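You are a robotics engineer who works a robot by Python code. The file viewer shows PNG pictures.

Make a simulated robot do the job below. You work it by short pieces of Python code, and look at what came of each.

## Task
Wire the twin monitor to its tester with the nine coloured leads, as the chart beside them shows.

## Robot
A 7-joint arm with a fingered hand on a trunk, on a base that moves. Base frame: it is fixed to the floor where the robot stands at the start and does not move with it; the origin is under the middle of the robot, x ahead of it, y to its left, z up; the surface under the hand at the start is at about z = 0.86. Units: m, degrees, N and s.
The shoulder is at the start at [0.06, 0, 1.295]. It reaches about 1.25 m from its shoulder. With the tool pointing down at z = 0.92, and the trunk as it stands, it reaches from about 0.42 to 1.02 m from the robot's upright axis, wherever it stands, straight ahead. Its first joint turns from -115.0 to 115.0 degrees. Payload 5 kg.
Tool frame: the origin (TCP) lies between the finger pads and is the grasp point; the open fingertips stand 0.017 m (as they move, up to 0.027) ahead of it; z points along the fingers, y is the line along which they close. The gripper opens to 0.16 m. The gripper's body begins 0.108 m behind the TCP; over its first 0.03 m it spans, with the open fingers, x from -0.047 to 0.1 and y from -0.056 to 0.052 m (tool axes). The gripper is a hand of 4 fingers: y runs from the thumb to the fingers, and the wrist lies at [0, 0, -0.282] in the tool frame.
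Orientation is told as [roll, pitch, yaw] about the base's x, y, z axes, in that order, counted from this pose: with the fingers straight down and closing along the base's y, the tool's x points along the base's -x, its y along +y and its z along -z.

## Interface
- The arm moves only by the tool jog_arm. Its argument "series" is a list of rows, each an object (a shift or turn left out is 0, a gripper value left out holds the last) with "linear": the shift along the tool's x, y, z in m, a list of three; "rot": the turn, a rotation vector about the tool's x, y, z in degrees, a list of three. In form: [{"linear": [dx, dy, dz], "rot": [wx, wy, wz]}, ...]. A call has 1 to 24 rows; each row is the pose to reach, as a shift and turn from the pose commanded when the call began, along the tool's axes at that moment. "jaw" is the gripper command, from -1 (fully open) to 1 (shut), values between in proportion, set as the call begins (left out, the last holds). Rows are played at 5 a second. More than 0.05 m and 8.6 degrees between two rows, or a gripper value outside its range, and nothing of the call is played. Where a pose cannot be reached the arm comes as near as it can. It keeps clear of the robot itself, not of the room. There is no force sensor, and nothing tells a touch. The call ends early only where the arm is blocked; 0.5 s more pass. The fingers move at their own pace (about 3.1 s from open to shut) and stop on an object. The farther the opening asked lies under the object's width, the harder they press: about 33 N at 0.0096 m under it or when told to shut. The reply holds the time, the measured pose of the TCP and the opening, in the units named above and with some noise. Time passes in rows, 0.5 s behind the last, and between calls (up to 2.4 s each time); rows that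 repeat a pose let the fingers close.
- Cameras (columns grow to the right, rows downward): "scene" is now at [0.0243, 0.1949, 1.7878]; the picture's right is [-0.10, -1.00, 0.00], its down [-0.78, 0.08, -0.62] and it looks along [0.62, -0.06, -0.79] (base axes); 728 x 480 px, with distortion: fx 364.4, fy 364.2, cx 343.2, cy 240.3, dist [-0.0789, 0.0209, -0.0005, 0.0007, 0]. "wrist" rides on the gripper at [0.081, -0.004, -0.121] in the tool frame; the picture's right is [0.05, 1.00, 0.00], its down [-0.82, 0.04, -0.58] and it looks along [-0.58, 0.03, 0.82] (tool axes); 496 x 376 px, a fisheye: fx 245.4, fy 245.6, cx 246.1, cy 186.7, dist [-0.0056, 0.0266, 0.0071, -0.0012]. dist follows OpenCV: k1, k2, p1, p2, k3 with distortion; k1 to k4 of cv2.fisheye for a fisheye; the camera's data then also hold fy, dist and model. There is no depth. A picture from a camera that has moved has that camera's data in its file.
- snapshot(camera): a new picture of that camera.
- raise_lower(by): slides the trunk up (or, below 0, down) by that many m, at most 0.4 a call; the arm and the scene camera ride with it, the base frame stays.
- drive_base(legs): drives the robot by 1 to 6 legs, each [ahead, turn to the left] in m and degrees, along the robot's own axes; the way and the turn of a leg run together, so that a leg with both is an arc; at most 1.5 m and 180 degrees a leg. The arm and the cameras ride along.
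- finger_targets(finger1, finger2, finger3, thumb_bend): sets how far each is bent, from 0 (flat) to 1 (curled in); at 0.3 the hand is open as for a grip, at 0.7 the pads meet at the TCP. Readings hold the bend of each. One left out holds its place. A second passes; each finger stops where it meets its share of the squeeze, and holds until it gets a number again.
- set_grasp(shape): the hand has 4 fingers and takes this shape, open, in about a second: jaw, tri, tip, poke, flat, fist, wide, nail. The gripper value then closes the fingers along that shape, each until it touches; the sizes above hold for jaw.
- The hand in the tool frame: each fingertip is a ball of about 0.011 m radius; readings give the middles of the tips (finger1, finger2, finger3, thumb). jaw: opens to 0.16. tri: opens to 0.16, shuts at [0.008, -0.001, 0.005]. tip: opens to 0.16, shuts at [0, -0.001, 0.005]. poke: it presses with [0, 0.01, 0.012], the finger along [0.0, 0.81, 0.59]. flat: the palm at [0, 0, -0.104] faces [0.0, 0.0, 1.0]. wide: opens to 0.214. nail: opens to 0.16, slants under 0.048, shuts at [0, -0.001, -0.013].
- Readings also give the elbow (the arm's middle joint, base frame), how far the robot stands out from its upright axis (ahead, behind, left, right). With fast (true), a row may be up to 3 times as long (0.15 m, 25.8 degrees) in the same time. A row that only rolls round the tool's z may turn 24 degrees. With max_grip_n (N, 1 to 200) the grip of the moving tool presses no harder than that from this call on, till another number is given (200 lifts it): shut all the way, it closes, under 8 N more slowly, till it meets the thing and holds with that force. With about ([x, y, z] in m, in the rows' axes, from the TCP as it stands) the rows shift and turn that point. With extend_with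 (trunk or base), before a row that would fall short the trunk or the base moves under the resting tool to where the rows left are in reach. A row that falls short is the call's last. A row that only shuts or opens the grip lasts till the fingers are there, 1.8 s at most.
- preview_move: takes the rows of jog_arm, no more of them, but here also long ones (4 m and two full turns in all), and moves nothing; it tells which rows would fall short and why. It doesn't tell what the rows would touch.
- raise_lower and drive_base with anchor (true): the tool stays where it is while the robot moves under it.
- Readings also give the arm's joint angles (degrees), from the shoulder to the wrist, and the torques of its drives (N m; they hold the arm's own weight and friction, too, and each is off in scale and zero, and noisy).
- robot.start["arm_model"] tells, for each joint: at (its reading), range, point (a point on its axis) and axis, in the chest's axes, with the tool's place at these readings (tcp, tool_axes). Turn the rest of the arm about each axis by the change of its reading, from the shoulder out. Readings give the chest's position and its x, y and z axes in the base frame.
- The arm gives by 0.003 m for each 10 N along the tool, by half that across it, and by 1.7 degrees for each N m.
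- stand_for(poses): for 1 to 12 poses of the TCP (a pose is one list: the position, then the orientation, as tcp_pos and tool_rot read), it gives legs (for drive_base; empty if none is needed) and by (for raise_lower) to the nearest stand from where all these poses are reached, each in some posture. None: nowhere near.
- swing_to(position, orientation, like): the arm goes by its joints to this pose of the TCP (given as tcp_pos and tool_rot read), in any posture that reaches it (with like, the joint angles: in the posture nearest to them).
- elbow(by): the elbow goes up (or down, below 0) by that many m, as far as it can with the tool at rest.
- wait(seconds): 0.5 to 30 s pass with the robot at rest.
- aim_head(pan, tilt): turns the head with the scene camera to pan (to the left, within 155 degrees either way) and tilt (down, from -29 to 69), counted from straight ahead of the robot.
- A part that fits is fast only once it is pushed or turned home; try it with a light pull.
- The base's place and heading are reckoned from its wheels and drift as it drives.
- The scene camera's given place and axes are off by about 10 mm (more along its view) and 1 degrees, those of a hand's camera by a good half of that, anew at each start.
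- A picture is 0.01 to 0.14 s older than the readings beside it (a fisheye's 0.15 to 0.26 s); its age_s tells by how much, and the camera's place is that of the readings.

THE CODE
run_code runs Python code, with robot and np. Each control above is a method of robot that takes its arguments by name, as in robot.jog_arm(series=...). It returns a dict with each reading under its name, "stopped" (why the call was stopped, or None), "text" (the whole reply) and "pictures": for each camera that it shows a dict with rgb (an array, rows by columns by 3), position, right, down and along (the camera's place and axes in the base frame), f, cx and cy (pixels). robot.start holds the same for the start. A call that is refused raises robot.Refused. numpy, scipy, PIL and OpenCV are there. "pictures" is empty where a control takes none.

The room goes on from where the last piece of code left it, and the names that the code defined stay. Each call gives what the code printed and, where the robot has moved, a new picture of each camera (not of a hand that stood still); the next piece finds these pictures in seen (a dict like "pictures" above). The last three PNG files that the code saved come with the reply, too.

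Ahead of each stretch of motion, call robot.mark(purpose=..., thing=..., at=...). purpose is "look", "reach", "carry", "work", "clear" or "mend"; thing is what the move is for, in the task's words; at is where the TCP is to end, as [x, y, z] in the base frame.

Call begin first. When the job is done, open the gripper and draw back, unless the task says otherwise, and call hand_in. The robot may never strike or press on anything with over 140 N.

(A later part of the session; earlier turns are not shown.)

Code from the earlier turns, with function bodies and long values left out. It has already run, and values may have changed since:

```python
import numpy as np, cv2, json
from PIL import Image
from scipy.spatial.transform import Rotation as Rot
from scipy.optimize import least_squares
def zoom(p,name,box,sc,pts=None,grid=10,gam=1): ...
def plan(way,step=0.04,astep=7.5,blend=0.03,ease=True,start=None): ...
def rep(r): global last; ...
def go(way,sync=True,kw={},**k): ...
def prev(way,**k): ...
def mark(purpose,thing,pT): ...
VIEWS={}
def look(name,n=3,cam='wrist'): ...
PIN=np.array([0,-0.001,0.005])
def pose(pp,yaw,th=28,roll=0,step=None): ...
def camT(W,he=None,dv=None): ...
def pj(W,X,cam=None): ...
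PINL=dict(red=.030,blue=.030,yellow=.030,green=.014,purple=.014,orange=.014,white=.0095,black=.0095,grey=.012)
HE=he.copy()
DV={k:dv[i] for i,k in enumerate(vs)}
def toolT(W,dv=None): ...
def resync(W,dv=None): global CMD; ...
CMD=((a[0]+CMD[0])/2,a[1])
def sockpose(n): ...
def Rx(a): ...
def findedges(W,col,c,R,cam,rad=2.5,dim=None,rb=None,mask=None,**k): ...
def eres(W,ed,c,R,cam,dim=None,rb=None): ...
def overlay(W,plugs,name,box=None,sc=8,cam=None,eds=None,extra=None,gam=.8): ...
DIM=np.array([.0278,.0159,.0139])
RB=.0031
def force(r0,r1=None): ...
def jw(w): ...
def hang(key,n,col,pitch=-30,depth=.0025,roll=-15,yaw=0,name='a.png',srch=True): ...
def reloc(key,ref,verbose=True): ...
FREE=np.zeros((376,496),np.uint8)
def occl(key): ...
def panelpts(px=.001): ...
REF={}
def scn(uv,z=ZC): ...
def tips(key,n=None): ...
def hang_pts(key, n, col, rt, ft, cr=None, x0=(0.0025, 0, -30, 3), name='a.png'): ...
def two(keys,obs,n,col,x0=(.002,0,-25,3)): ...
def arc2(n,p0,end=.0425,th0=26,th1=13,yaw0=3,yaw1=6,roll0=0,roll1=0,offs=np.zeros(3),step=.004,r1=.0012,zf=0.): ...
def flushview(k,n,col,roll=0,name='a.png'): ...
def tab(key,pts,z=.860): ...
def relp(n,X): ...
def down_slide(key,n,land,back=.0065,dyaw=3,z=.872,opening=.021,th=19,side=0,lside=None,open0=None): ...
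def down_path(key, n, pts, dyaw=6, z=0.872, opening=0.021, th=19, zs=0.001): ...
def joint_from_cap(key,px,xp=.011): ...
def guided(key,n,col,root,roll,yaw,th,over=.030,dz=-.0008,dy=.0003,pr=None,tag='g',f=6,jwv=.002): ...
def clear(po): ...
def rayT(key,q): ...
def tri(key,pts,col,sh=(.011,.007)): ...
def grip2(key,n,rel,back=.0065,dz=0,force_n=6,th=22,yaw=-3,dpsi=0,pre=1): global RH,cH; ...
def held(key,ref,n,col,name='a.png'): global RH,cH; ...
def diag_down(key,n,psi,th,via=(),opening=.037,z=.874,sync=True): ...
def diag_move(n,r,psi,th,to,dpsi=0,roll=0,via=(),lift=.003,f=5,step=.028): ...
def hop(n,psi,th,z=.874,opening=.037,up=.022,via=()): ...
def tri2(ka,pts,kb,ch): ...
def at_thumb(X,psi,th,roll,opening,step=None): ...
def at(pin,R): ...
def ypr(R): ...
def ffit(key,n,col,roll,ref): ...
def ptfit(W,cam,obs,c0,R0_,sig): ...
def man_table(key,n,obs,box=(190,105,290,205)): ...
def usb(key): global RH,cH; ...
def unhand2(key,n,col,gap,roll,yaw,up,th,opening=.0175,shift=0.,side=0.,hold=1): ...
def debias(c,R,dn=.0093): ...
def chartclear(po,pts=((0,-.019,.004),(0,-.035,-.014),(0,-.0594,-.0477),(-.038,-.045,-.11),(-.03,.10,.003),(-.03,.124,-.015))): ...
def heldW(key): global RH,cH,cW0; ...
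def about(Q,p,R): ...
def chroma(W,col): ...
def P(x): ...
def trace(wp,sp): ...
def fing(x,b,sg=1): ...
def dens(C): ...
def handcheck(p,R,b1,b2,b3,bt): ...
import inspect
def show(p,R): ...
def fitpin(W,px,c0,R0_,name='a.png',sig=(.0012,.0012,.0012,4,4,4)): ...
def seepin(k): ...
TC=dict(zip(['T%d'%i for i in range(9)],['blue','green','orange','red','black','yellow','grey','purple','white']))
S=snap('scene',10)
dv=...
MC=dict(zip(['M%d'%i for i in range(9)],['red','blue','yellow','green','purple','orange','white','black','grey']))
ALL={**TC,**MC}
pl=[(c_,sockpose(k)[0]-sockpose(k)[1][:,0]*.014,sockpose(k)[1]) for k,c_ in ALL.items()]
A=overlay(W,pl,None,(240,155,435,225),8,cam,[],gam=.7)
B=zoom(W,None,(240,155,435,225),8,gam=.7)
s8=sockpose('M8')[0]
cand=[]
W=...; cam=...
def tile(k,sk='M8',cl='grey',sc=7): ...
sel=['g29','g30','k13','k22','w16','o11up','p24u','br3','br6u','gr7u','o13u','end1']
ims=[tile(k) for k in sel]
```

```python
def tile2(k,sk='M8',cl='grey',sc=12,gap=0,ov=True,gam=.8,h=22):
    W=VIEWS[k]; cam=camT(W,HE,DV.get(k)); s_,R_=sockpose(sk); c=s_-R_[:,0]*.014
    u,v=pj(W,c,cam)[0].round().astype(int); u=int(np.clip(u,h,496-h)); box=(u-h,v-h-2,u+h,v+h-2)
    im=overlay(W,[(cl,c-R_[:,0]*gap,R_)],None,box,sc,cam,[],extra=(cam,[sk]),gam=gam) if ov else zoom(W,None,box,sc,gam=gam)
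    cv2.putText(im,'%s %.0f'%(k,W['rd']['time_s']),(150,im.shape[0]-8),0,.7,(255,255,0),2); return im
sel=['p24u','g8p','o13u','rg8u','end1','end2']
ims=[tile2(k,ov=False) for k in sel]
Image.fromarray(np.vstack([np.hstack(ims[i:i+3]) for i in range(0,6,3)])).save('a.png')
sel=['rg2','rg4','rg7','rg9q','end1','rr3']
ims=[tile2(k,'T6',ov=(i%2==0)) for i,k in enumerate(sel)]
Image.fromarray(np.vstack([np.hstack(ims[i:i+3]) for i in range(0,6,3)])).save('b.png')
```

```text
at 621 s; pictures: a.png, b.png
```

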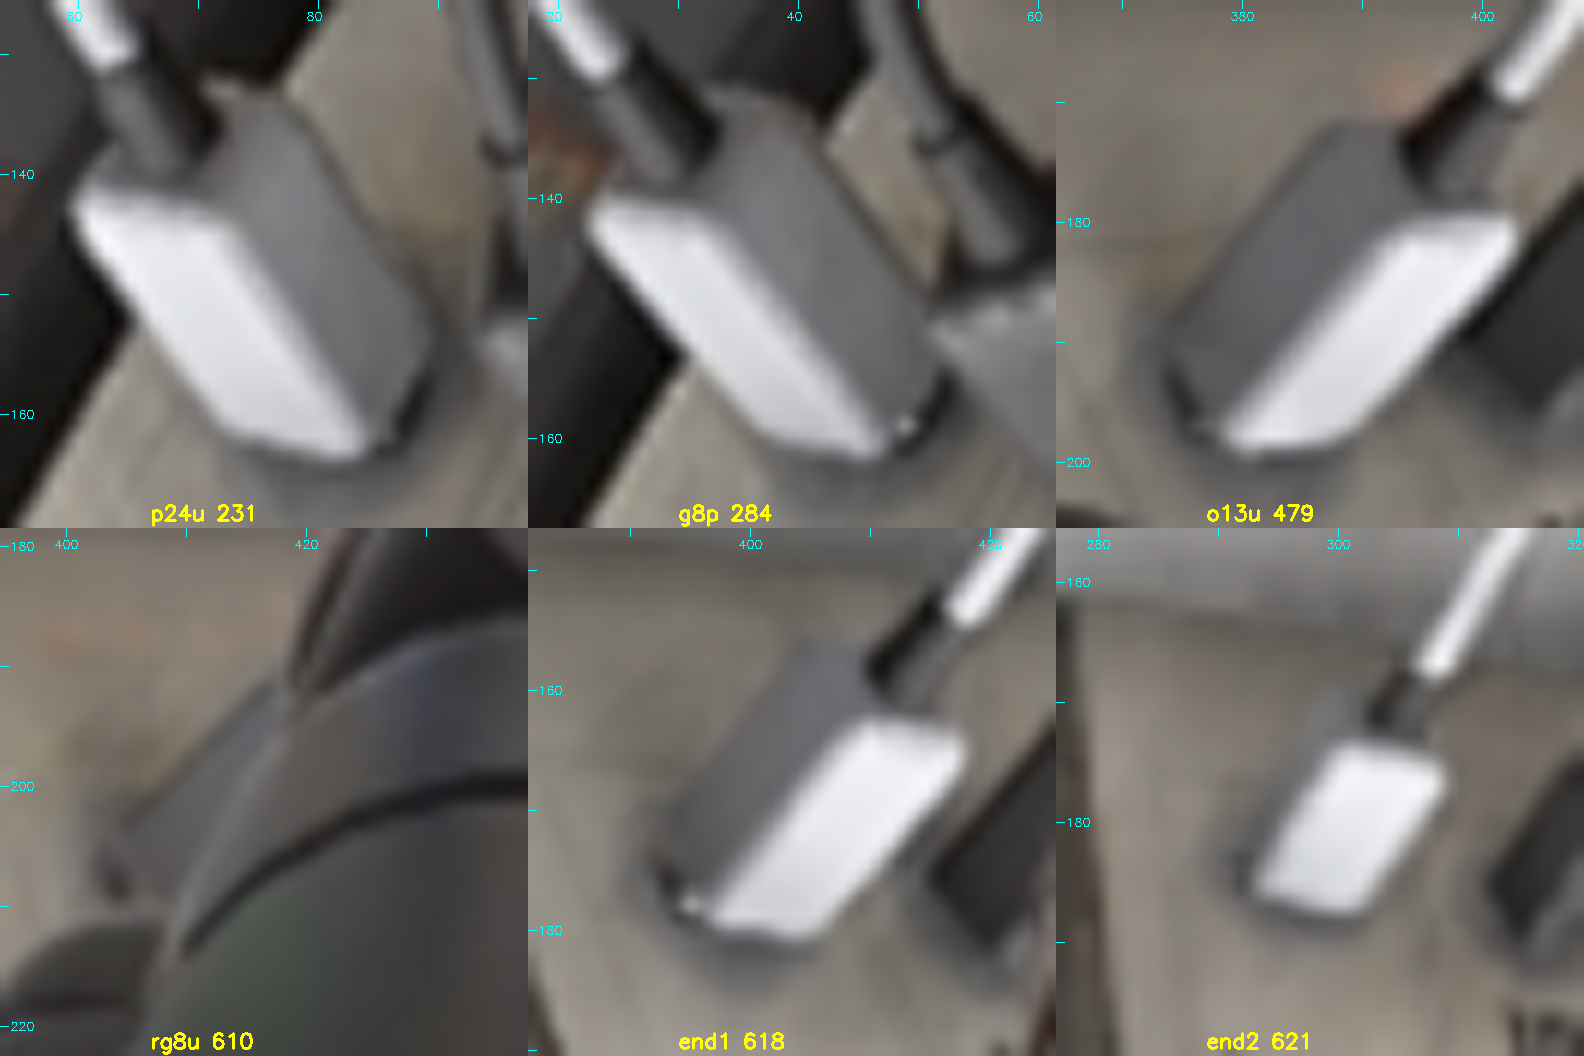

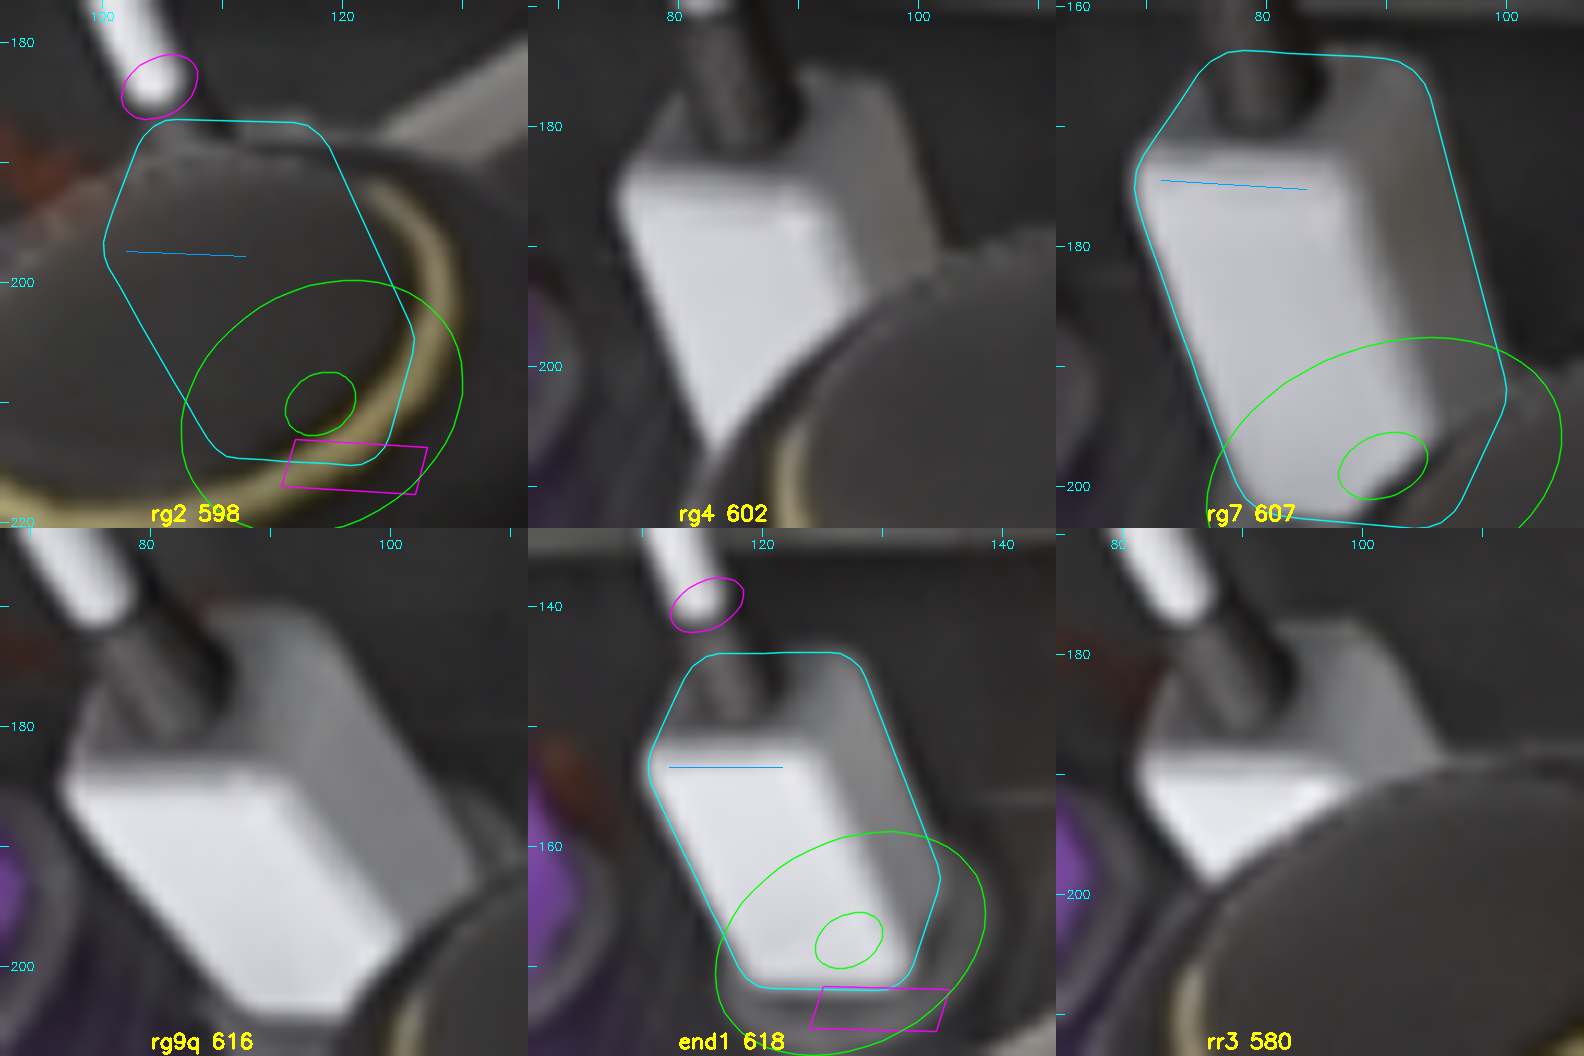

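```python
print(PINL,DIM,RB)
def views_of(sk,t0,dmax=.27):
    s_=sockpose(sk)[0]; out=[]
    for k,W in VIEWS.items():
        if 'rd' not in W or k not in DV or W['rgb'].shape[1]!=496 or W['rd']['time_s']<t0: continue
        cam=camT(W,HE,DV[k]); X=s_+np.array([[0,0,.007],[-.028,0,.007],[-.028,.008,-.007],[-.028,-.008,-.007],[0,.008,0],[0,-.008,0]])
        if np.linalg.norm(cam[0]-s_)>dmax: continue
        uv=pj(W,X,cam).round().astype(int)
        if uv[:,0].min()<25 or uv[:,0].max()>470 or uv[:,1].min()<25 or uv[:,1].max()>340: continue
        if occl(k)[uv[:,1],uv[:,0]].sum()==0: out.append(k)
    return sorted(out,key=lambda k:VIEWS[k]['rd']['time_s'])
for sk,t0 in(('M8',80),('M7',130),('M6',160),('M5',187),('T6',527)): print(sk,views_of(sk,t0))
```

```text
{'red': 0.03, 'blue': 0.03, 'yellow': 0.03, 'green': 0.014, 'purple': 0.014, 'orange': 0.014, 'white': 0.0095, 'black': 0.0095, 'grey': 0.009} [0.0278 0.0159 0.0139] 0.0031
M8 []
M7 []
M6 []
M5 []
T6 []
at 621 s; pictures: none, as the robot has not moved
```

```python
def views_of(sk,t0,dmax=.28):
    s_=sockpose(sk)[0]; out=[]
    for k,W in VIEWS.items():
        if 'rd' not in W or k not in DV or W['rgb'].shape[1]!=496 or W['rd']['time_s']<t0 or not np.any(DV[k]): continue
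        cam=camT(W,HE,DV[k]); X=s_+np.array([[0,0,.007],[-.028,0,.007],[-.028,.008,-.007],[-.028,-.008,-.007],[0,.008,0],[0,-.008,0]])
        if np.linalg.norm(cam[0]-s_)>dmax: continue
        uv=pj(W,X,cam).round().astype(int)
        if uv[:,0].min()<25 or uv[:,0].max()>470 or uv[:,1].min()<25 or uv[:,1].max()>340: continue
        if FREE[uv[:,1],uv[:,0]].sum()>=5: out.append(k)
    return sorted(out,key=lambda k:VIEWS[k]['rd']['time_s'])
def depthfit(k,sk,cl,roll=0,rs=10):
    W=VIEWS[k]; cam=camT(W,HE,DV[k]); s_,R_=sockpose(sk); m=(1-FREE).astype(np.uint8)
    def P(x):
        R=R_@Rot.from_euler('xyz',x[1:4],degrees=True).as_matrix(); return s_+R[:,0]*(x[0]-DIM[0]/2)+R_@[0,x[4],x[5]],R
    x0=np.array([-.001,roll,0,0,0,0]); sg=np.array([.004,rs,3,3,.0004,.0004]); x=x0.copy()
    for rad in(3,2.5,2,1.5):
        ed=findedges(W,cl,*P(x),cam,rad=rad,mask=m)
        def F(x): z=eres(W,ed,*P(x),cam)/.4; return np.r_[z/(1+.7*z*z)**.25,(x-x0)/sg]
        x=least_squares(F,x,x_scale=sg).x
    return x,len(ed[1]),P(x),ed
for sk,t0 in(('M8',80),('M7',130),('M6',160),('M5',187),('T6',527)):
    vs=views_of(sk,t0); print(sk,ALL[sk],len(vs)); 
    for k in vs[::max(1,len(vs)//9)]:
        try: x,ne,_,_=depthfit(k,sk,ALL[sk]); print('   ',k,VIEWS[k]['rd']['time_s'],'face %.1f'%(x[0]*1000),'rpy',x[1:4].round(1),'off',(x[4:]*1000).round(1),ne)
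        except Exception as ex: print(k,ex)
```

```text
M8 grey 35
    w9 143.3 face -1.8 rpy [ 3.3 -4.1  1.8] off [0.  0.1] 42
    o11u 180.7 face -1.4 rpy [ 2.2 -3.   2.5] off [ 0. -0.] 39
    p5 200.2 face -2.1 rpy [-2.1 -3.   1.3] off [ 0.2 -0.1] 40
    p20 224.8 face -2.3 rpy [-4.6 -2.4  0.2] off [0. 0.] 40
    p23 227.6 face -2.5 rpy [-4.9 -1.8 -0.4] off [ 0.1 -0. ] 41
    p24up 233.9 face -1.9 rpy [-4.7 -2.9  1.6] off [ 0.1 -0.1] 39
    g4 271.9 face -2.7 rpy [-6.8 -1.6  0.5] off [0.  0.2] 38
    g6u 276.3 face -2.6 rpy [-5.8 -2.   1.4] off [-0.   0.2] 36
    g8 281.6 face -2.7 rpy [-5.1 -2.2  1.8] off [-0.   0.2] 36
    gr5 350.3 face -1.6 rpy [ 1.5 -0.8  1.1] off [-0.2 -0.2] 41
    o9 473.6 face -2.3 rpy [ 5.8 -0.7  0.6] off [-0.2 -0.3] 35
    o12 476.1 face -2.4 rpy [ 1.5 -0.4  1.6] off [-0.2 -0.3] 31
M7 black 31
    p5 200.2 face -1.0 rpy [-29.7  -2.2  -2.6] off [-0.5  0.1] 44
    p8 203.7 face 0.4 rpy [-17.2  -3.6   3.5] off [ 0.  -0.1] 36
    p13 212.6 face -1.0 rpy [-22.3  -2.9   1.5] off [-0.5  0.3] 46
    p21 225.8 face -1.5 rpy [18.5 -3.2  1.9] off [ 0.1 -0.3] 41
    p24 228.5 face -1.5 rpy [17.6 -3.7  2.3] off [-0.  -0.3] 46
    p24upq 235.0 face -0.6 rpy [-26.8  -1.2  -0.1] off [-0.2 -0.2] 45
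    g5 273.1 face -1.1 rpy [ 3.7 -3.   1.5] off [-0.4  0.2] 46
    g6up 279.5 face -1.0 rpy [-14.7  -3.    2.5] off [-0.3  0.3] 44
    g8p 283.9 face -0.7 rpy [-10.8  -2.6   3.5] off [-0.1  0.1] 42
    y5 376.7 face -0.2 rpy [ 5.9 -3.1  2.7] off [ 0.  -0.1] 41
    y8u 382.2 face -0.5 rpy [-7.6 -2.4  3.3] off [ 0.1 -0.1] 39
M6 white 24
    p5 200.2 face -0.9 rpy [-13.5  -1.8   0.9] off [0.3 0.5] 40
    p7 202.0 face -0.0 rpy [-13.5  -3.7   1.8] off [0.5 0.7] 50
    b3 247.6 face -1.8 rpy [-18.3   0.1   1.9] off [-0.   0.6] 40
    b5 250.0 face -1.7 rpy [-18.8  -0.2   1.9] off [0.1 0.6] 41
    g3 271.0 face -0.7 rpy [-15.1  -2.    1.8] off [0.2 0.7] 47
    g5 273.1 face -0.8 rpy [-14.7  -1.5   1.2] off [0.2 0.7] 47
    g6u 276.3 face -0.3 rpy [-14.3  -2.3   2.5] off [0.2 0.6] 46
    g7 280.9 face -0.5 rpy [-14.1  -2.1   2.7] off [0.3 0.6] 46
    g8pq 285.0 face -0.7 rpy [-16.9  -2.    2.5] off [0.3 0.5] 46
    y7 378.5 face -0.7 rpy [-14.5  -1.6   1. ] off [0.2 0.5] 41
    y8u 382.2 face -0.5 rpy [-17.   -1.5   1.6] off [0.2 0.4] 38
    y8ugq 386.2 face -0.6 rpy [-16.1  -1.    1.1] off [0.3 0.4] 47
M5 orange 15
    p11 209.2 face -2.5 rpy [-12.2  -0.3  -1.9] off [-0.   0.2] 34
    p16 217.3 face -1.3 rpy [-11.9  -0.5   1.2] off [-0.2  0.4] 38
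    b3 247.6 face -1.5 rpy [-12.3  -0.2   1.6] off [-0.5  0.8] 42
    b4 249.0 face -1.5 rpy [-12.3  -0.2   1.6] off [-0.5  0.8] 44
    b5 250.0 face -1.3 rpy [-12.2  -0.6   1.7] off [-0.5  0.8] 44
    b6 251.4 face -1.2 rpy [-11.1  -0.8   1.4] off [-0.6  0.9] 47
    b6u 254.2 face -1.6 rpy [-12.1  -0.1   1.3] off [-0.4  0.8] 44
    b6up 257.2 face -1.5 rpy [-12.8  -0.3   1.3] off [-0.3  0.7] 45
    b7 258.8 face -1.4 rpy [-12.9  -0.5   1.6] off [-0.3  0.9] 45
    b7q 259.9 face -1.4 rpy [-12.9  -0.4   1.4] off [-0.4  0.8] 45
    r3 399.0 face -1.5 rpy [-12.8  -0.2   0.7] off [-0.5  0.9] 39
    r4 399.9 face -1.7 rpy [-12.3   0.5   0.7] off [-0.5  0.8] 39
    r5 401.3 face -1.6 rpy [-12.4   0.3   0.7] off [-0.5  0.9] 39
    r6 402.5 face -1.5 rpy [-12.2   0.    0.6] off [-0.6  0.9] 43
    r6u 404.4 face -1.7 rpy [-11.8   0.1   0.8] off [-0.4  0.8] 41
T6 grey 2
    rg0 593.8 face -0.5 rpy [ 2.3 -2.7  3.4] off [-0.2  0.4] 35
    end1 617.6 face -0.4 rpy [ 1.5 -0.7  1.6] off [0.4 0. ] 38
at 621 s; pictures: none, as the robot has not moved
```

```python
T0s={'M8':80,'M7':130,'M6':160,'M5':187,'M4':237,'M1':262,'M3':287,'T4':314,'T0':337,'T1':363,'M2':389,'M0':411,'T2':485,'T5':507,'T6':527,'T7':547,'T8':570,'T3':617}
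RES={}
for sk in ['M%d'%i for i in range(9)]+['T%d'%i for i in range(9)]:
    vs=views_of(sk,T0s[sk],.36); out=[]
    for k in vs[::max(1,len(vs)//14)]:
        try:
            x,ne,_,_=depthfit(k,sk,ALL[sk],rs=20)
            if ne>=25: out.append((k,)+tuple(x))
        except Exception as ex: pass
    RES[sk]=out
    if out:
        A=np.array([o[1:] for o in out]); print(sk,ALL[sk],len(out),'face %.1f +- %.1f'%(np.median(A[:,0])*1000,A[:,0].std()*1000),'rpy',np.median(A[:,1:4],0).round(1),'off',(np.median(A[:,4:],0)*1000).round(1),(A[:,0]*1000).round(1).tolist())
    else: print(sk,ALL[sk],'none')
```

```text
M0 red none
M1 blue none
M2 yellow none
M3 green none
M4 purple 9 face -1.5 +- 0.1 rpy [-13.7  -0.   -0. ] off [-0.5  0.7] [-1.5, -1.4, -1.6, -1.7, -1.6, -1.5, -1.5, -1.6, -1.4]
M5 orange 15 face -1.5 +- 0.3 rpy [-12.9  -0.1   1.2] off [-0.5  0.8] [-2.4, -1.3, -1.5, -1.5, -1.3, -1.2, -1.6, -1.5, -1.4, -1.4, -1.5, -1.7, -1.6, -1.5, -1.7]
M6 white 24 face -0.7 +- 0.5 rpy [-15.3  -1.5   1.6] off [0.2 0.6] [-0.9, 0.7, -0.1, -0.3, -1.8, -1.6, -1.7, -1.6, -0.7, -0.6, -0.8, -0.8, -0.4, -0.9, -0.5, -1.2, -0.7, -0.6, -0.7, -0.5, -0.5, -0.5, -0.6, -0.6]
M7 black 16 face -0.9 +- 0.6 rpy [-23.1  -2.2   0.8] off [-0.2 -0.1] [-0.9, -0.7, -0.1, -1.1, -0.7, -1.0, -1.7, -1.0, -2.3, -1.1, -1.8, -1.6, -0.9, -0.5, -0.3, -0.4]
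M8 grey 18 face -2.2 +- 0.4 rpy [-3.5 -2.4  1.2] off [-0.   0.1] [-1.8, -1.7, -1.2, -2.1, -2.1, -2.2, -2.5, -2.2, -2.0, -2.7, -2.6, -2.8, -2.7, -2.6, -1.8, -2.3, -2.1, -2.8]
T0 blue none
T1 green none
T2 orange none
T3 red none
T4 black 9 face -0.3 +- 0.3 rpy [-6.6  0.9 -0.7] off [-0.1  0. ] [-0.0, -0.3, -0.1, -0.4, 0.2, -0.1, -0.3, -0.3, -0.8]
T5 yellow 2 face 0.0 +- 0.0 rpy [-0.1 -1.5  1.5] off [0.4 0.3] [0.0, 0.0]
T6 grey 2 face -0.4 +- 0.0 rpy [ 2.  -1.7  2.5] off [0.1 0.2] [-0.5, -0.4]
T7 purple 15 face 0.7 +- 0.3 rpy [10.8 -1.  -0.2] off [ 0.2 -0.1] [0.8, 0.6, 0.8, 0.9, 0.7, 0.4, 0.3, 0.3, 0.2, 0.4, 0.8, 0.8, 1.3, 1.4, 0.2]
T8 white 3 face 1.2 +- 0.3 rpy [14.4 -1.2 -1.4] off [ 0.  -0.1] [1.2, 1.2, 0.5]
at 621 s; pictures: none, as the robot has not moved
```

```python
s6=sockpose('T6')[0]; c_=[]
for k,W in VIEWS.items():
    if 'rd' in W and k in DV and W['rgb'].shape[1]==496 and W['rd']['time_s']>526:
        cam=camT(W,HE,DV[k]); d=cam[0]-s6; uv=pj(W,s6+[0,np.sign(d[1])*.008,0],cam)[0].round().astype(int)
        if 10<uv[0]<486 and 10<uv[1]<366: c_.append((k,(d*1000).round().astype(int).tolist(),uv.tolist(),int(FREE[uv[1],uv[0]])))
print([c for c in c_ if c[3]])
for k in['g8p','p24u','o13u','end1']: print(k,((camT(VIEWS[k],HE,DV[k])[0]-sockpose('M8')[0])*1000).round())
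sel=[c[0] for c in c_ if c[3] and abs(c[1][1])>60][:6]
ims=[tile2(k,'T6',ov=False,gam=.6) for k in sel]
while len(ims)<6: ims.append(ims[0]*0)
Image.fromarray(np.vstack([np.hstack(ims[i:i+3]) for i in range(0,6,3)])).save('a.png')
for k in ['g24','g25','g26','g27','g28','g29','g30']:
    rd=VIEWS[k]['rd']; a=toolT(VIEWS[k],DV[k]); T=np.array(rd['fingertips']); print(k,rd['time_s'],((a[0]+a[1]@((T[1]+T[3])/2)-sockpose('M8')[0])*1000).round(1),round((T[1,1]-T[3,1])*1000,1),ypr(a[1]),end=' '); force(VIEWS['g27']['rd'],rd)
```

```text
[('pr8u', [-159, -59, 93], [268, 212], 1), ('rf4', [-162, 146, 91], [189, 287], 1), ('rf5', [-148, 131, 79], [194, 293], 1), ('rf6', [-149, 131, 80], [196, 292], 1), ('rg0', [-149, 130, 80], [197, 293], 1), ('end1', [-175, 104, 147], [134, 168], 1), ('end2', [-260, 154, 240], [113, 158], 1)]
g8p [-159.  188.   77.]
p24u [-169.  152.   84.]
o13u [-163. -171.   88.]
end1 [-178. -184.  147.]
g24 63.6 [-14.5  -1.3   0.9] 33.7 [-0.5 30.8 -2. ]    force on hand (u,v,z) N [-16.    0.4  -2.9]
g25 65.0 [-15.8  -2.1   1.2] 33.9 [-0.6 30.5 -1.9]    force on hand (u,v,z) N [ 4.6  0.6 -2.4]
g26 65.9 [-22.4  -2.3   4.1] 31.8 [-0.6 30.3 -2.1]    force on hand (u,v,z) N [ 5.2  1.6 -3.3]
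g27 69.7 [-43.1  -1.2   0. ] 28.2 [-0.4 30.4 -2. ]    force on hand (u,v,z) N [0. 0. 0.]
g28 71.2 [-34.   -0.5   1.2] 28.4 [-0.5 30.3 -2.1]    force on hand (u,v,z) N [-15.5  -1.7   1.7]
g29 76.5 [-21.4   0.6   0.7] 33.7 [-0.5 30.2 -2.1]    force on hand (u,v,z) N [-1.1 -3.2 -0.3]
g30 77.3 [-21.9   0.4   0.7] 33.6 [-0.6 30.5 -2. ]    force on hand (u,v,z) N [11.6 -0.9 -3.4]
at 621 s; pictures: a.png
```

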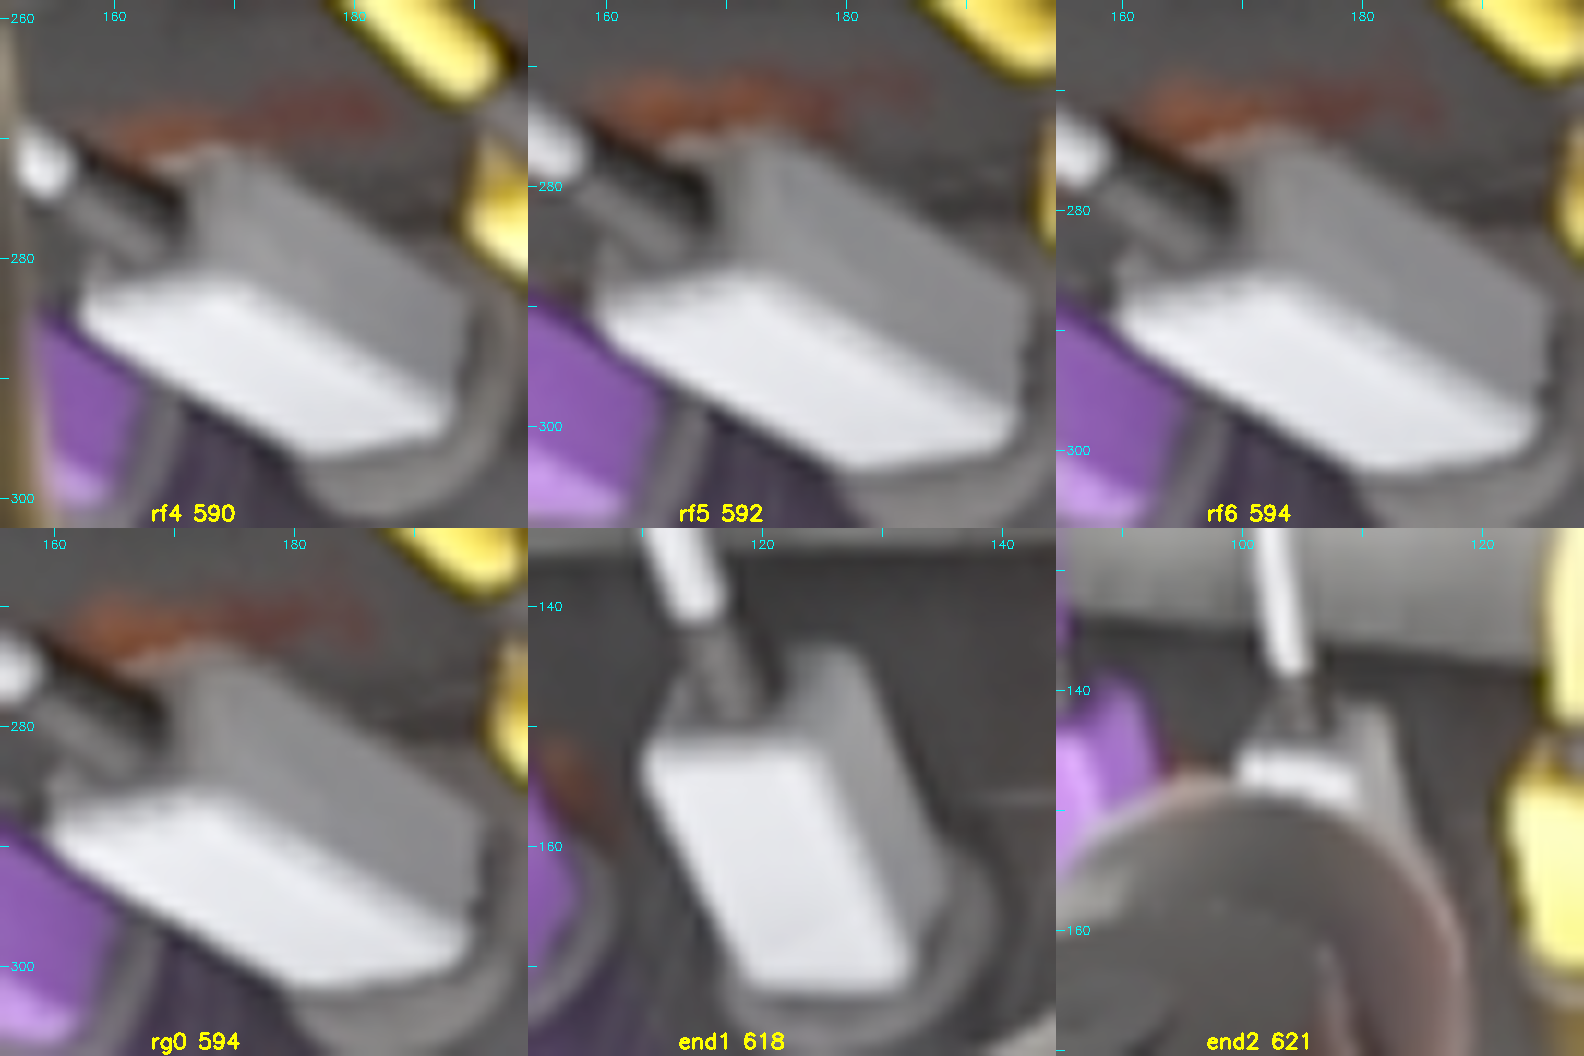

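```python
def tile3(k,sk,sc=9,ov=True,gam=.75,h=22):
    W=VIEWS[k]; cam=camT(W,HE,DV.get(k)); s_,R_=sockpose(sk); c=s_-R_[:,0]*.014; cl=ALL[sk]
    rl=np.median([o[2] for o in RES[sk]]) if RES[sk] else 0
    u,v=pj(W,c+[.004,0,0],cam)[0].round().astype(int); u=int(np.clip(u,h,496-h)); box=(u-h,v-h,u+h,v+h)
    im=overlay(W,[(cl,c,R_@Rx(rl))],None,box,sc,cam,[],extra=(cam,[sk]),gam=gam) if ov else zoom(W,None,box,sc,gam=gam)
    cv2.putText(im,'%s %s'%(sk,k),(100,im.shape[0]-8),0,.7,(255,255,0),2); return im
prs=[('r6u','M4'),('r6u','M5'),('g6u','M6'),('p24u','M7'),('g6u','M7'),('p24u','M8')]
print({sk:[o[0] for o in RES[sk]] for sk in('M4','M5','T7','T8','T4')})
ims=[]
for k,sk in prs: ims+=[tile3(k,sk),tile3(k,sk,ov=False)]
Image.fromarray(np.vstack([np.hstack(ims[i:i+4]) for i in range(0,12,4)])).save('a.png')
```

```text
{'M4': ['b6', 'r3', 'r4', 'r5', 'r6', 'r6u', 'r6ug', 'r7', 'r7q'], 'M5': ['p11', 'p16', 'b3', 'b4', 'b5', 'b6', 'b6u', 'b6up', 'b7', 'b7q', 'r3', 'r4', 'r5', 'r6', 'r6u'], 'T7': ['rr3', 'rr4', 'rr5', 'rf1', 'rg3', 'rg4', 'rg5', 'rg6', 'rg7', 'rg8', 'rg8u', 'rg8ug', 'rg9', 'rg9q', 'end1'], 'T8': ['rg2', 'rg3', 'end1'], 'T4': ['br3', 'br4', 'br5', 'br6', 'br6u', 'br6up', 'br6upq', 'rg0', 'rg1']}
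at 621 s; pictures: a.png
```

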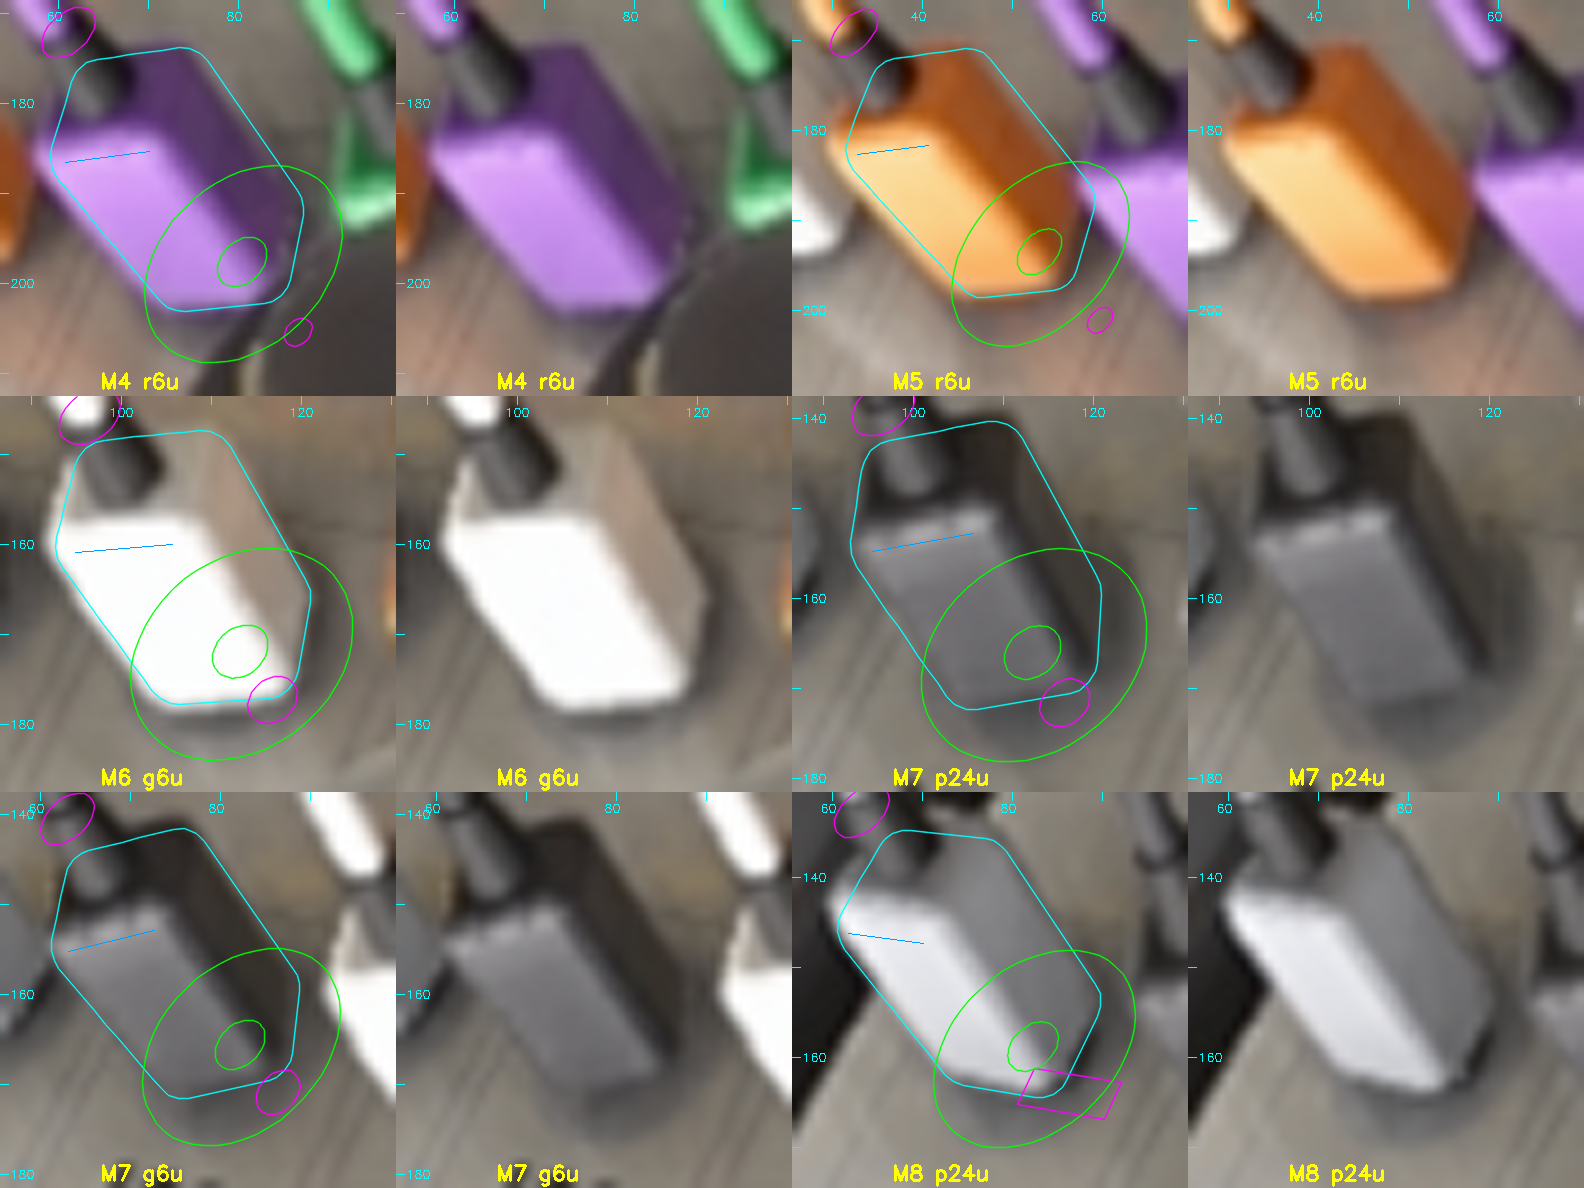

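```python
n,col='M8','grey'; s,Rs_=sockpose(n)
resync(VIEWS['end2'],DV['end2'])
way=[pose(s+[-.058,0,.045],4,20,7,step=.014),pose(s+[-.046,0,.012],4,21,7,step=.009),pose(s+[-.044,0,.001],4,21,7,step=.006)]
prev(way); po=plan(way); clear(po[-8:]+[pose(s+[-.036,0,0],4,21,7)])
for q in([-.044,0,.001],[-.036,0,0]):
    p,R=pose(s+q,4,21,7)
    for nm,Fg in(('f1',fing(.03,.27)),('f2',fing(0,.65 if q[0]<-.04 else .69)),('f3',fing(-.03,.27))):
        X=p+Fg@R.T; o={'panel':.873-X[:,0].max()-.012}
        for k in('M5','M6','M7'): o[k]=np.linalg.norm(np.maximum(np.abs(X-sockpose(k)[0]-[-.014,0,0])-[.014,.009,.009],0),axis=1).min()-.0115
        print(q,nm,{k:int(round(v*1000)) for k,v in o.items()})
```

```text
21 rows
every row is in reach
fingertips at the last pose, as now bent (base frame): [[0.965, 0.201, 0.937], [0.986, 0.156, 0.923], [1.017, 0.178, 0.958], [0.918, -0.013, 0.904]]
panel clearance mm [37 32 29 26 24 22 21 21 13] 
lowest [0.943 0.936 0.927 0.919 0.912 0.905 0.9   0.898 0.897]
[-0.044, 0, 0.001] f1 {'panel': 67, 'M5': 41, 'M6': 42, 'M7': 59}
[-0.044, 0, 0.001] f2 {'panel': 33, 'M5': 58, 'M6': 28, 'M7': 7}
[-0.044, 0, 0.001] f3 {'panel': 11, 'M5': 4, 'M6': 10, 'M7': 40}
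[-0.036, 0, 0] f1 {'panel': 59, 'M5': 33, 'M6': 34, 'M7': 53}
[-0.036, 0, 0] f2 {'panel': 25, 'M5': 58, 'M6': 25, 'M7': 2}
[-0.036, 0, 0] f3 {'panel': 3, 'M5': 3, 'M6': 9, 'M7': 40}
at 621 s; pictures: scene, wrist
```

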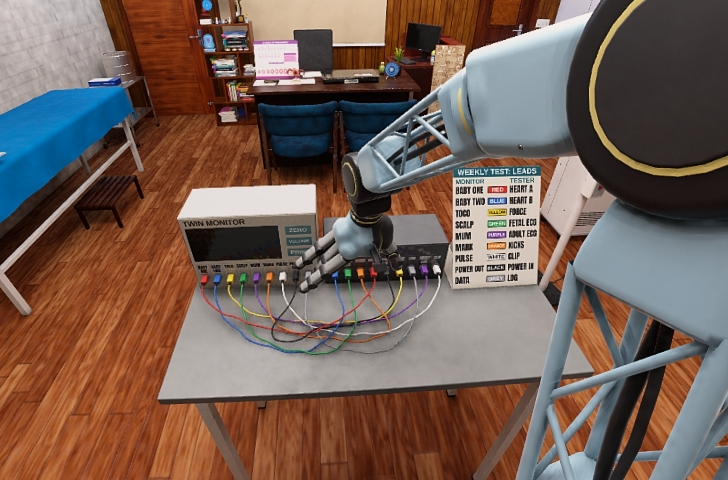

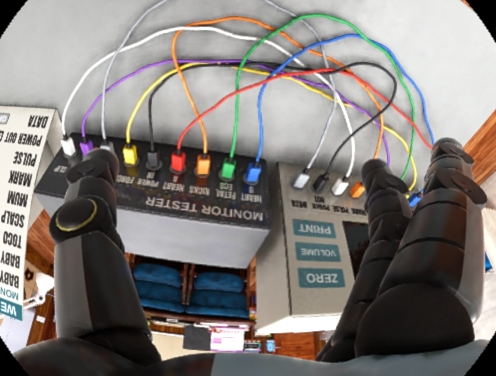

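```python
way=[pose(s+[-.060,0,.045],5,20,8,step=.014),pose(s+[-.047,0,.012],5,21,8,step=.009),pose(s+[-.045,0,.001],5,21,8,step=.006)]
mark('mend','grey lead, monitor plug',way[-1][0]); go(way,sync=False,kw=dict(jaw=jw(.018),max_grip_n=30))
W=look('gm1',n=10)
for rf in['k17','w12','g27','o11u','p24u']:
    try:
        dv=reloc('gm1',rf); a=toolT(W,dv); print('    pinch-socket',((a[0]+a[1]@PIN-s)*1000).round(1),'face',round(depthfit('gm1',n,col)[0][0]*1000,1))
    except Exception as ex: print(rf,ex)
Image.fromarray(np.hstack([tile2('gm1',h=30,sc=12),tile2('gm1',h=30,sc=12,ov=False)])).save('a.png')
```

```text
t 625.1 T [0.8248 0.4757 0.9155] q [-5.7, 30.1, 15.3, 109.5, -14.9, 20.1, -62.8] bend [0.02, 0.66, 0.02, 0.65] stop None []
   err mm [-1.011  -0.4686 -1.215 ] deg 0.59
reloc gm1 on k17 n 2500 corr 0.96 dv [-1.1  0.3  0.7  1.  -1.4 -3.8]
    pinch-socket [-45.8  -0.3   1.5] face -0.7
reloc gm1 on w12 n 2500 corr 0.93 dv [-1.3  0.2  0.6  1.  -1.7 -1.7]
    pinch-socket [-46.   -0.1   1.4] face -1.1
reloc gm1 on g27 n 2500 corr 0.67 dv [-1.  -0.   0.5  1.4 -1.6 -3.2]
    pinch-socket [-45.7  -0.5   1.4] face -2.0
reloc gm1 on o11u n 1432 corr 0.57 dv [-1.4  0.9  0.4  0.4  0.5  1.9]
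    pinch-socket [-46.4   0.9   1. ] face -2.7
reloc gm1 on p24u n 2500 corr 0.87 dv [-0.8 -0.   0.9  1.2 -0.5 -0.8]
    pinch-socket [-45.6  -0.3   1.6] face -0.6
at 625 s; pictures: scene, wrist, a.png
```

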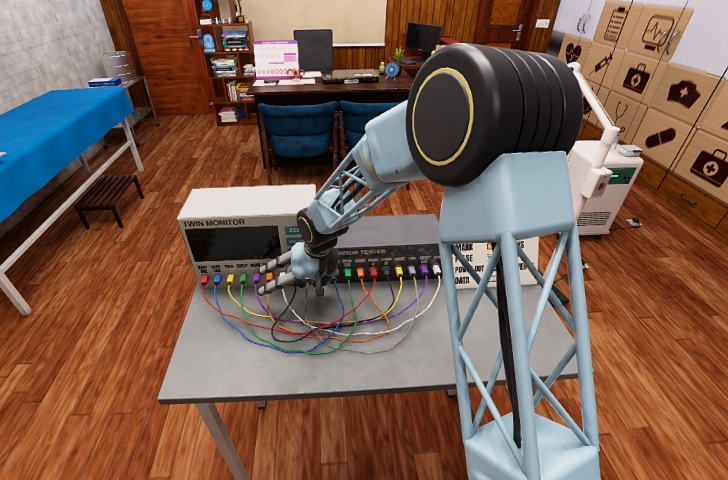

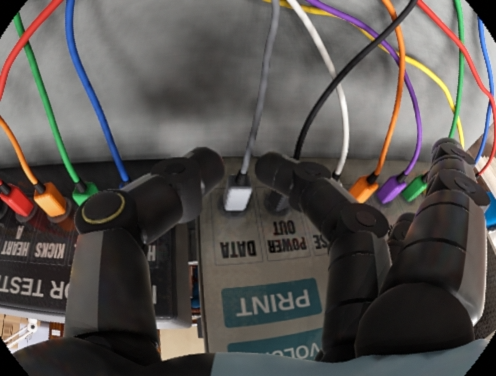

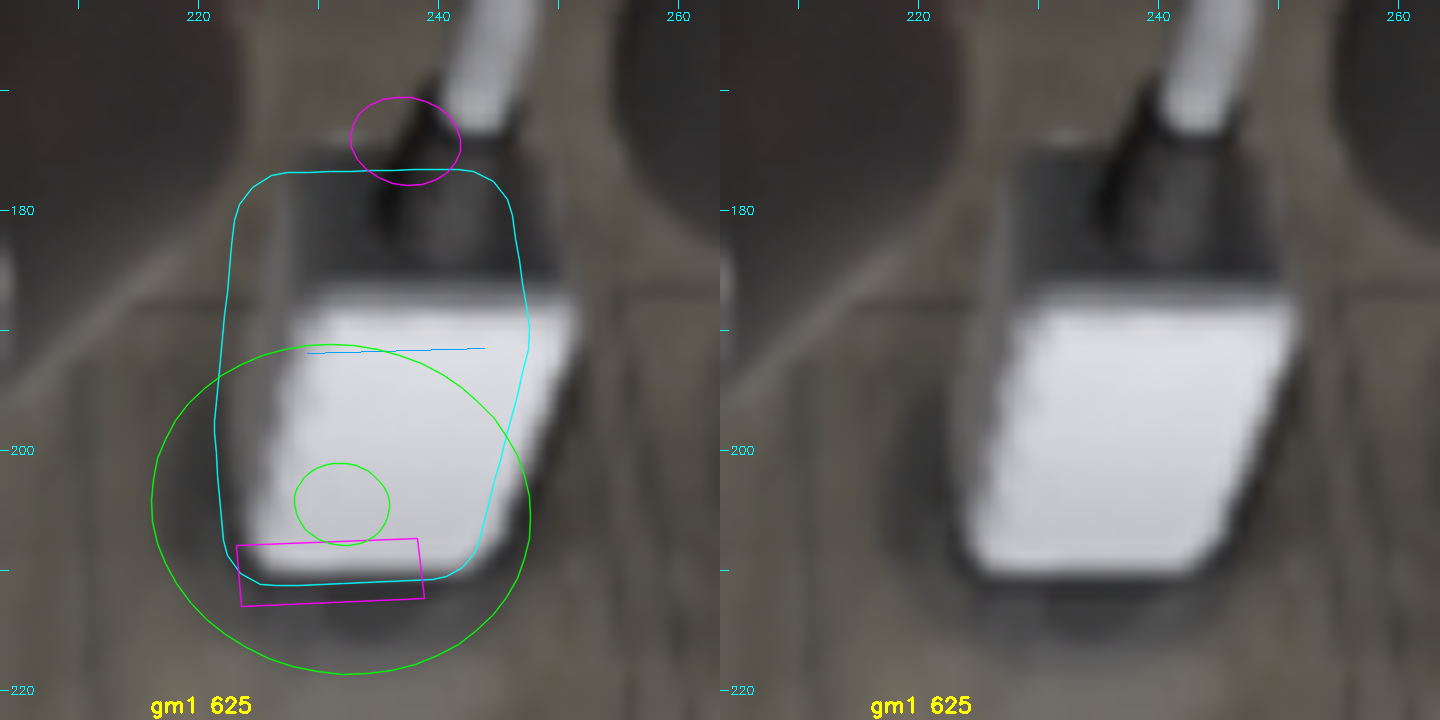

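```python
reloc('gm1','k17'); REF[n]='gm1'
x,root=hang('gm1',n,col,pitch=-2,depth=.007,roll=0,yaw=-4,name='a.png')
x,root=hang('gm1',n,col,pitch=x[2],depth=x[0],roll=x[1],yaw=x[3],name='a.png',srch=False); a=toolT(VIEWS['gm1'],DV['gm1']); print(((a[0]-CMD[0])*1000).round(1))
```

```text
reloc gm1 on k17 n 2500 corr 0.96 dv [-1.1  0.3  0.7  1.  -1.4 -3.8]
  hang: pin in 7.2 mm, roll -1.8 pitch -2.0 yaw -4.0 off [0.5 0.4] cord root - socket [-38.4   3.6  -1. ] n 46
  hang: pin in 7.3 mm, roll -2.0 pitch -2.2 yaw -4.0 off [0.5 0.3] cord root - socket [-38.3   3.6  -1.1] n 46
[-0.8 -0.2  0.5]
at 625 s; pictures: a.png
```

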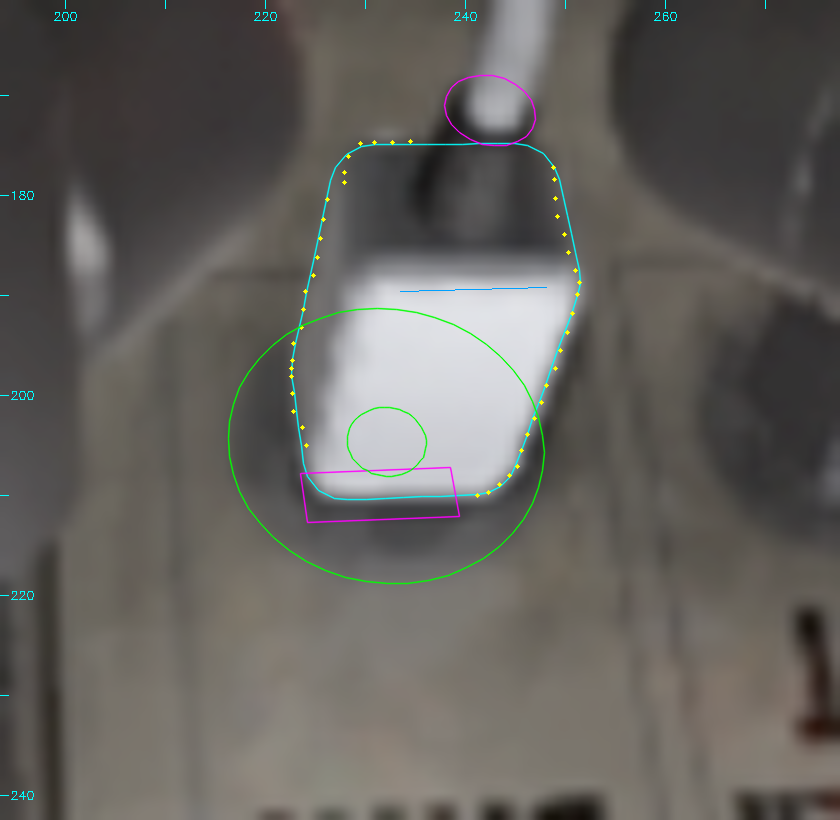

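```python
b0=guided('gm1',n,col,root+[-.0003,-.0012,0],8,4.5,21,over=.030,dz=-.0005,dy=0.,pr=0); flushview('gm1g',n,col,roll=0,name='b.png'); print(last['bend']); X=tips('gm1g',n); print(((X[[1,3]]-s)*1000).round(1))
```

```text
t 627.0 T [0.8348 0.4749 0.9162] q [-6.2, 31.0, 14.6, 107.8, -15.0, 20.9, -62.1] bend [0.18, 0.69, 0.16, 0.69] stop None []
   err mm [-6.0979 -1.4562  1.3397] deg 0.61
   force on hand (u,v,z) N [-20.2  -5.1   5.2]
   tool-CMD [-5.7 -1.1  0.4] pinch-socket [-35.7  -1.   -0.4] tips 24.4
   gm1g front face (in,left,up) [0.4 0.4 0.1] rpy [-3.  -0.2 -0. ]
[0.18, 0.69, 0.16, 0.69]
tips T [[0.7986, 0.5796, 0.9196], [0.8358, 0.4872, 0.9116], [0.855, 0.5818, 0.9415], [0.8378, 0.4629, 0.9099]] hand ypr [ 11.8 -49.8  -5.1]
ball surface to panel mm [64.2 26.   7.8 23.7]
[[-36.9  11.2   0.6]
 [-34.8 -13.1  -1.1]]
at 627 s; pictures: scene, wrist, a.png, b.png
```

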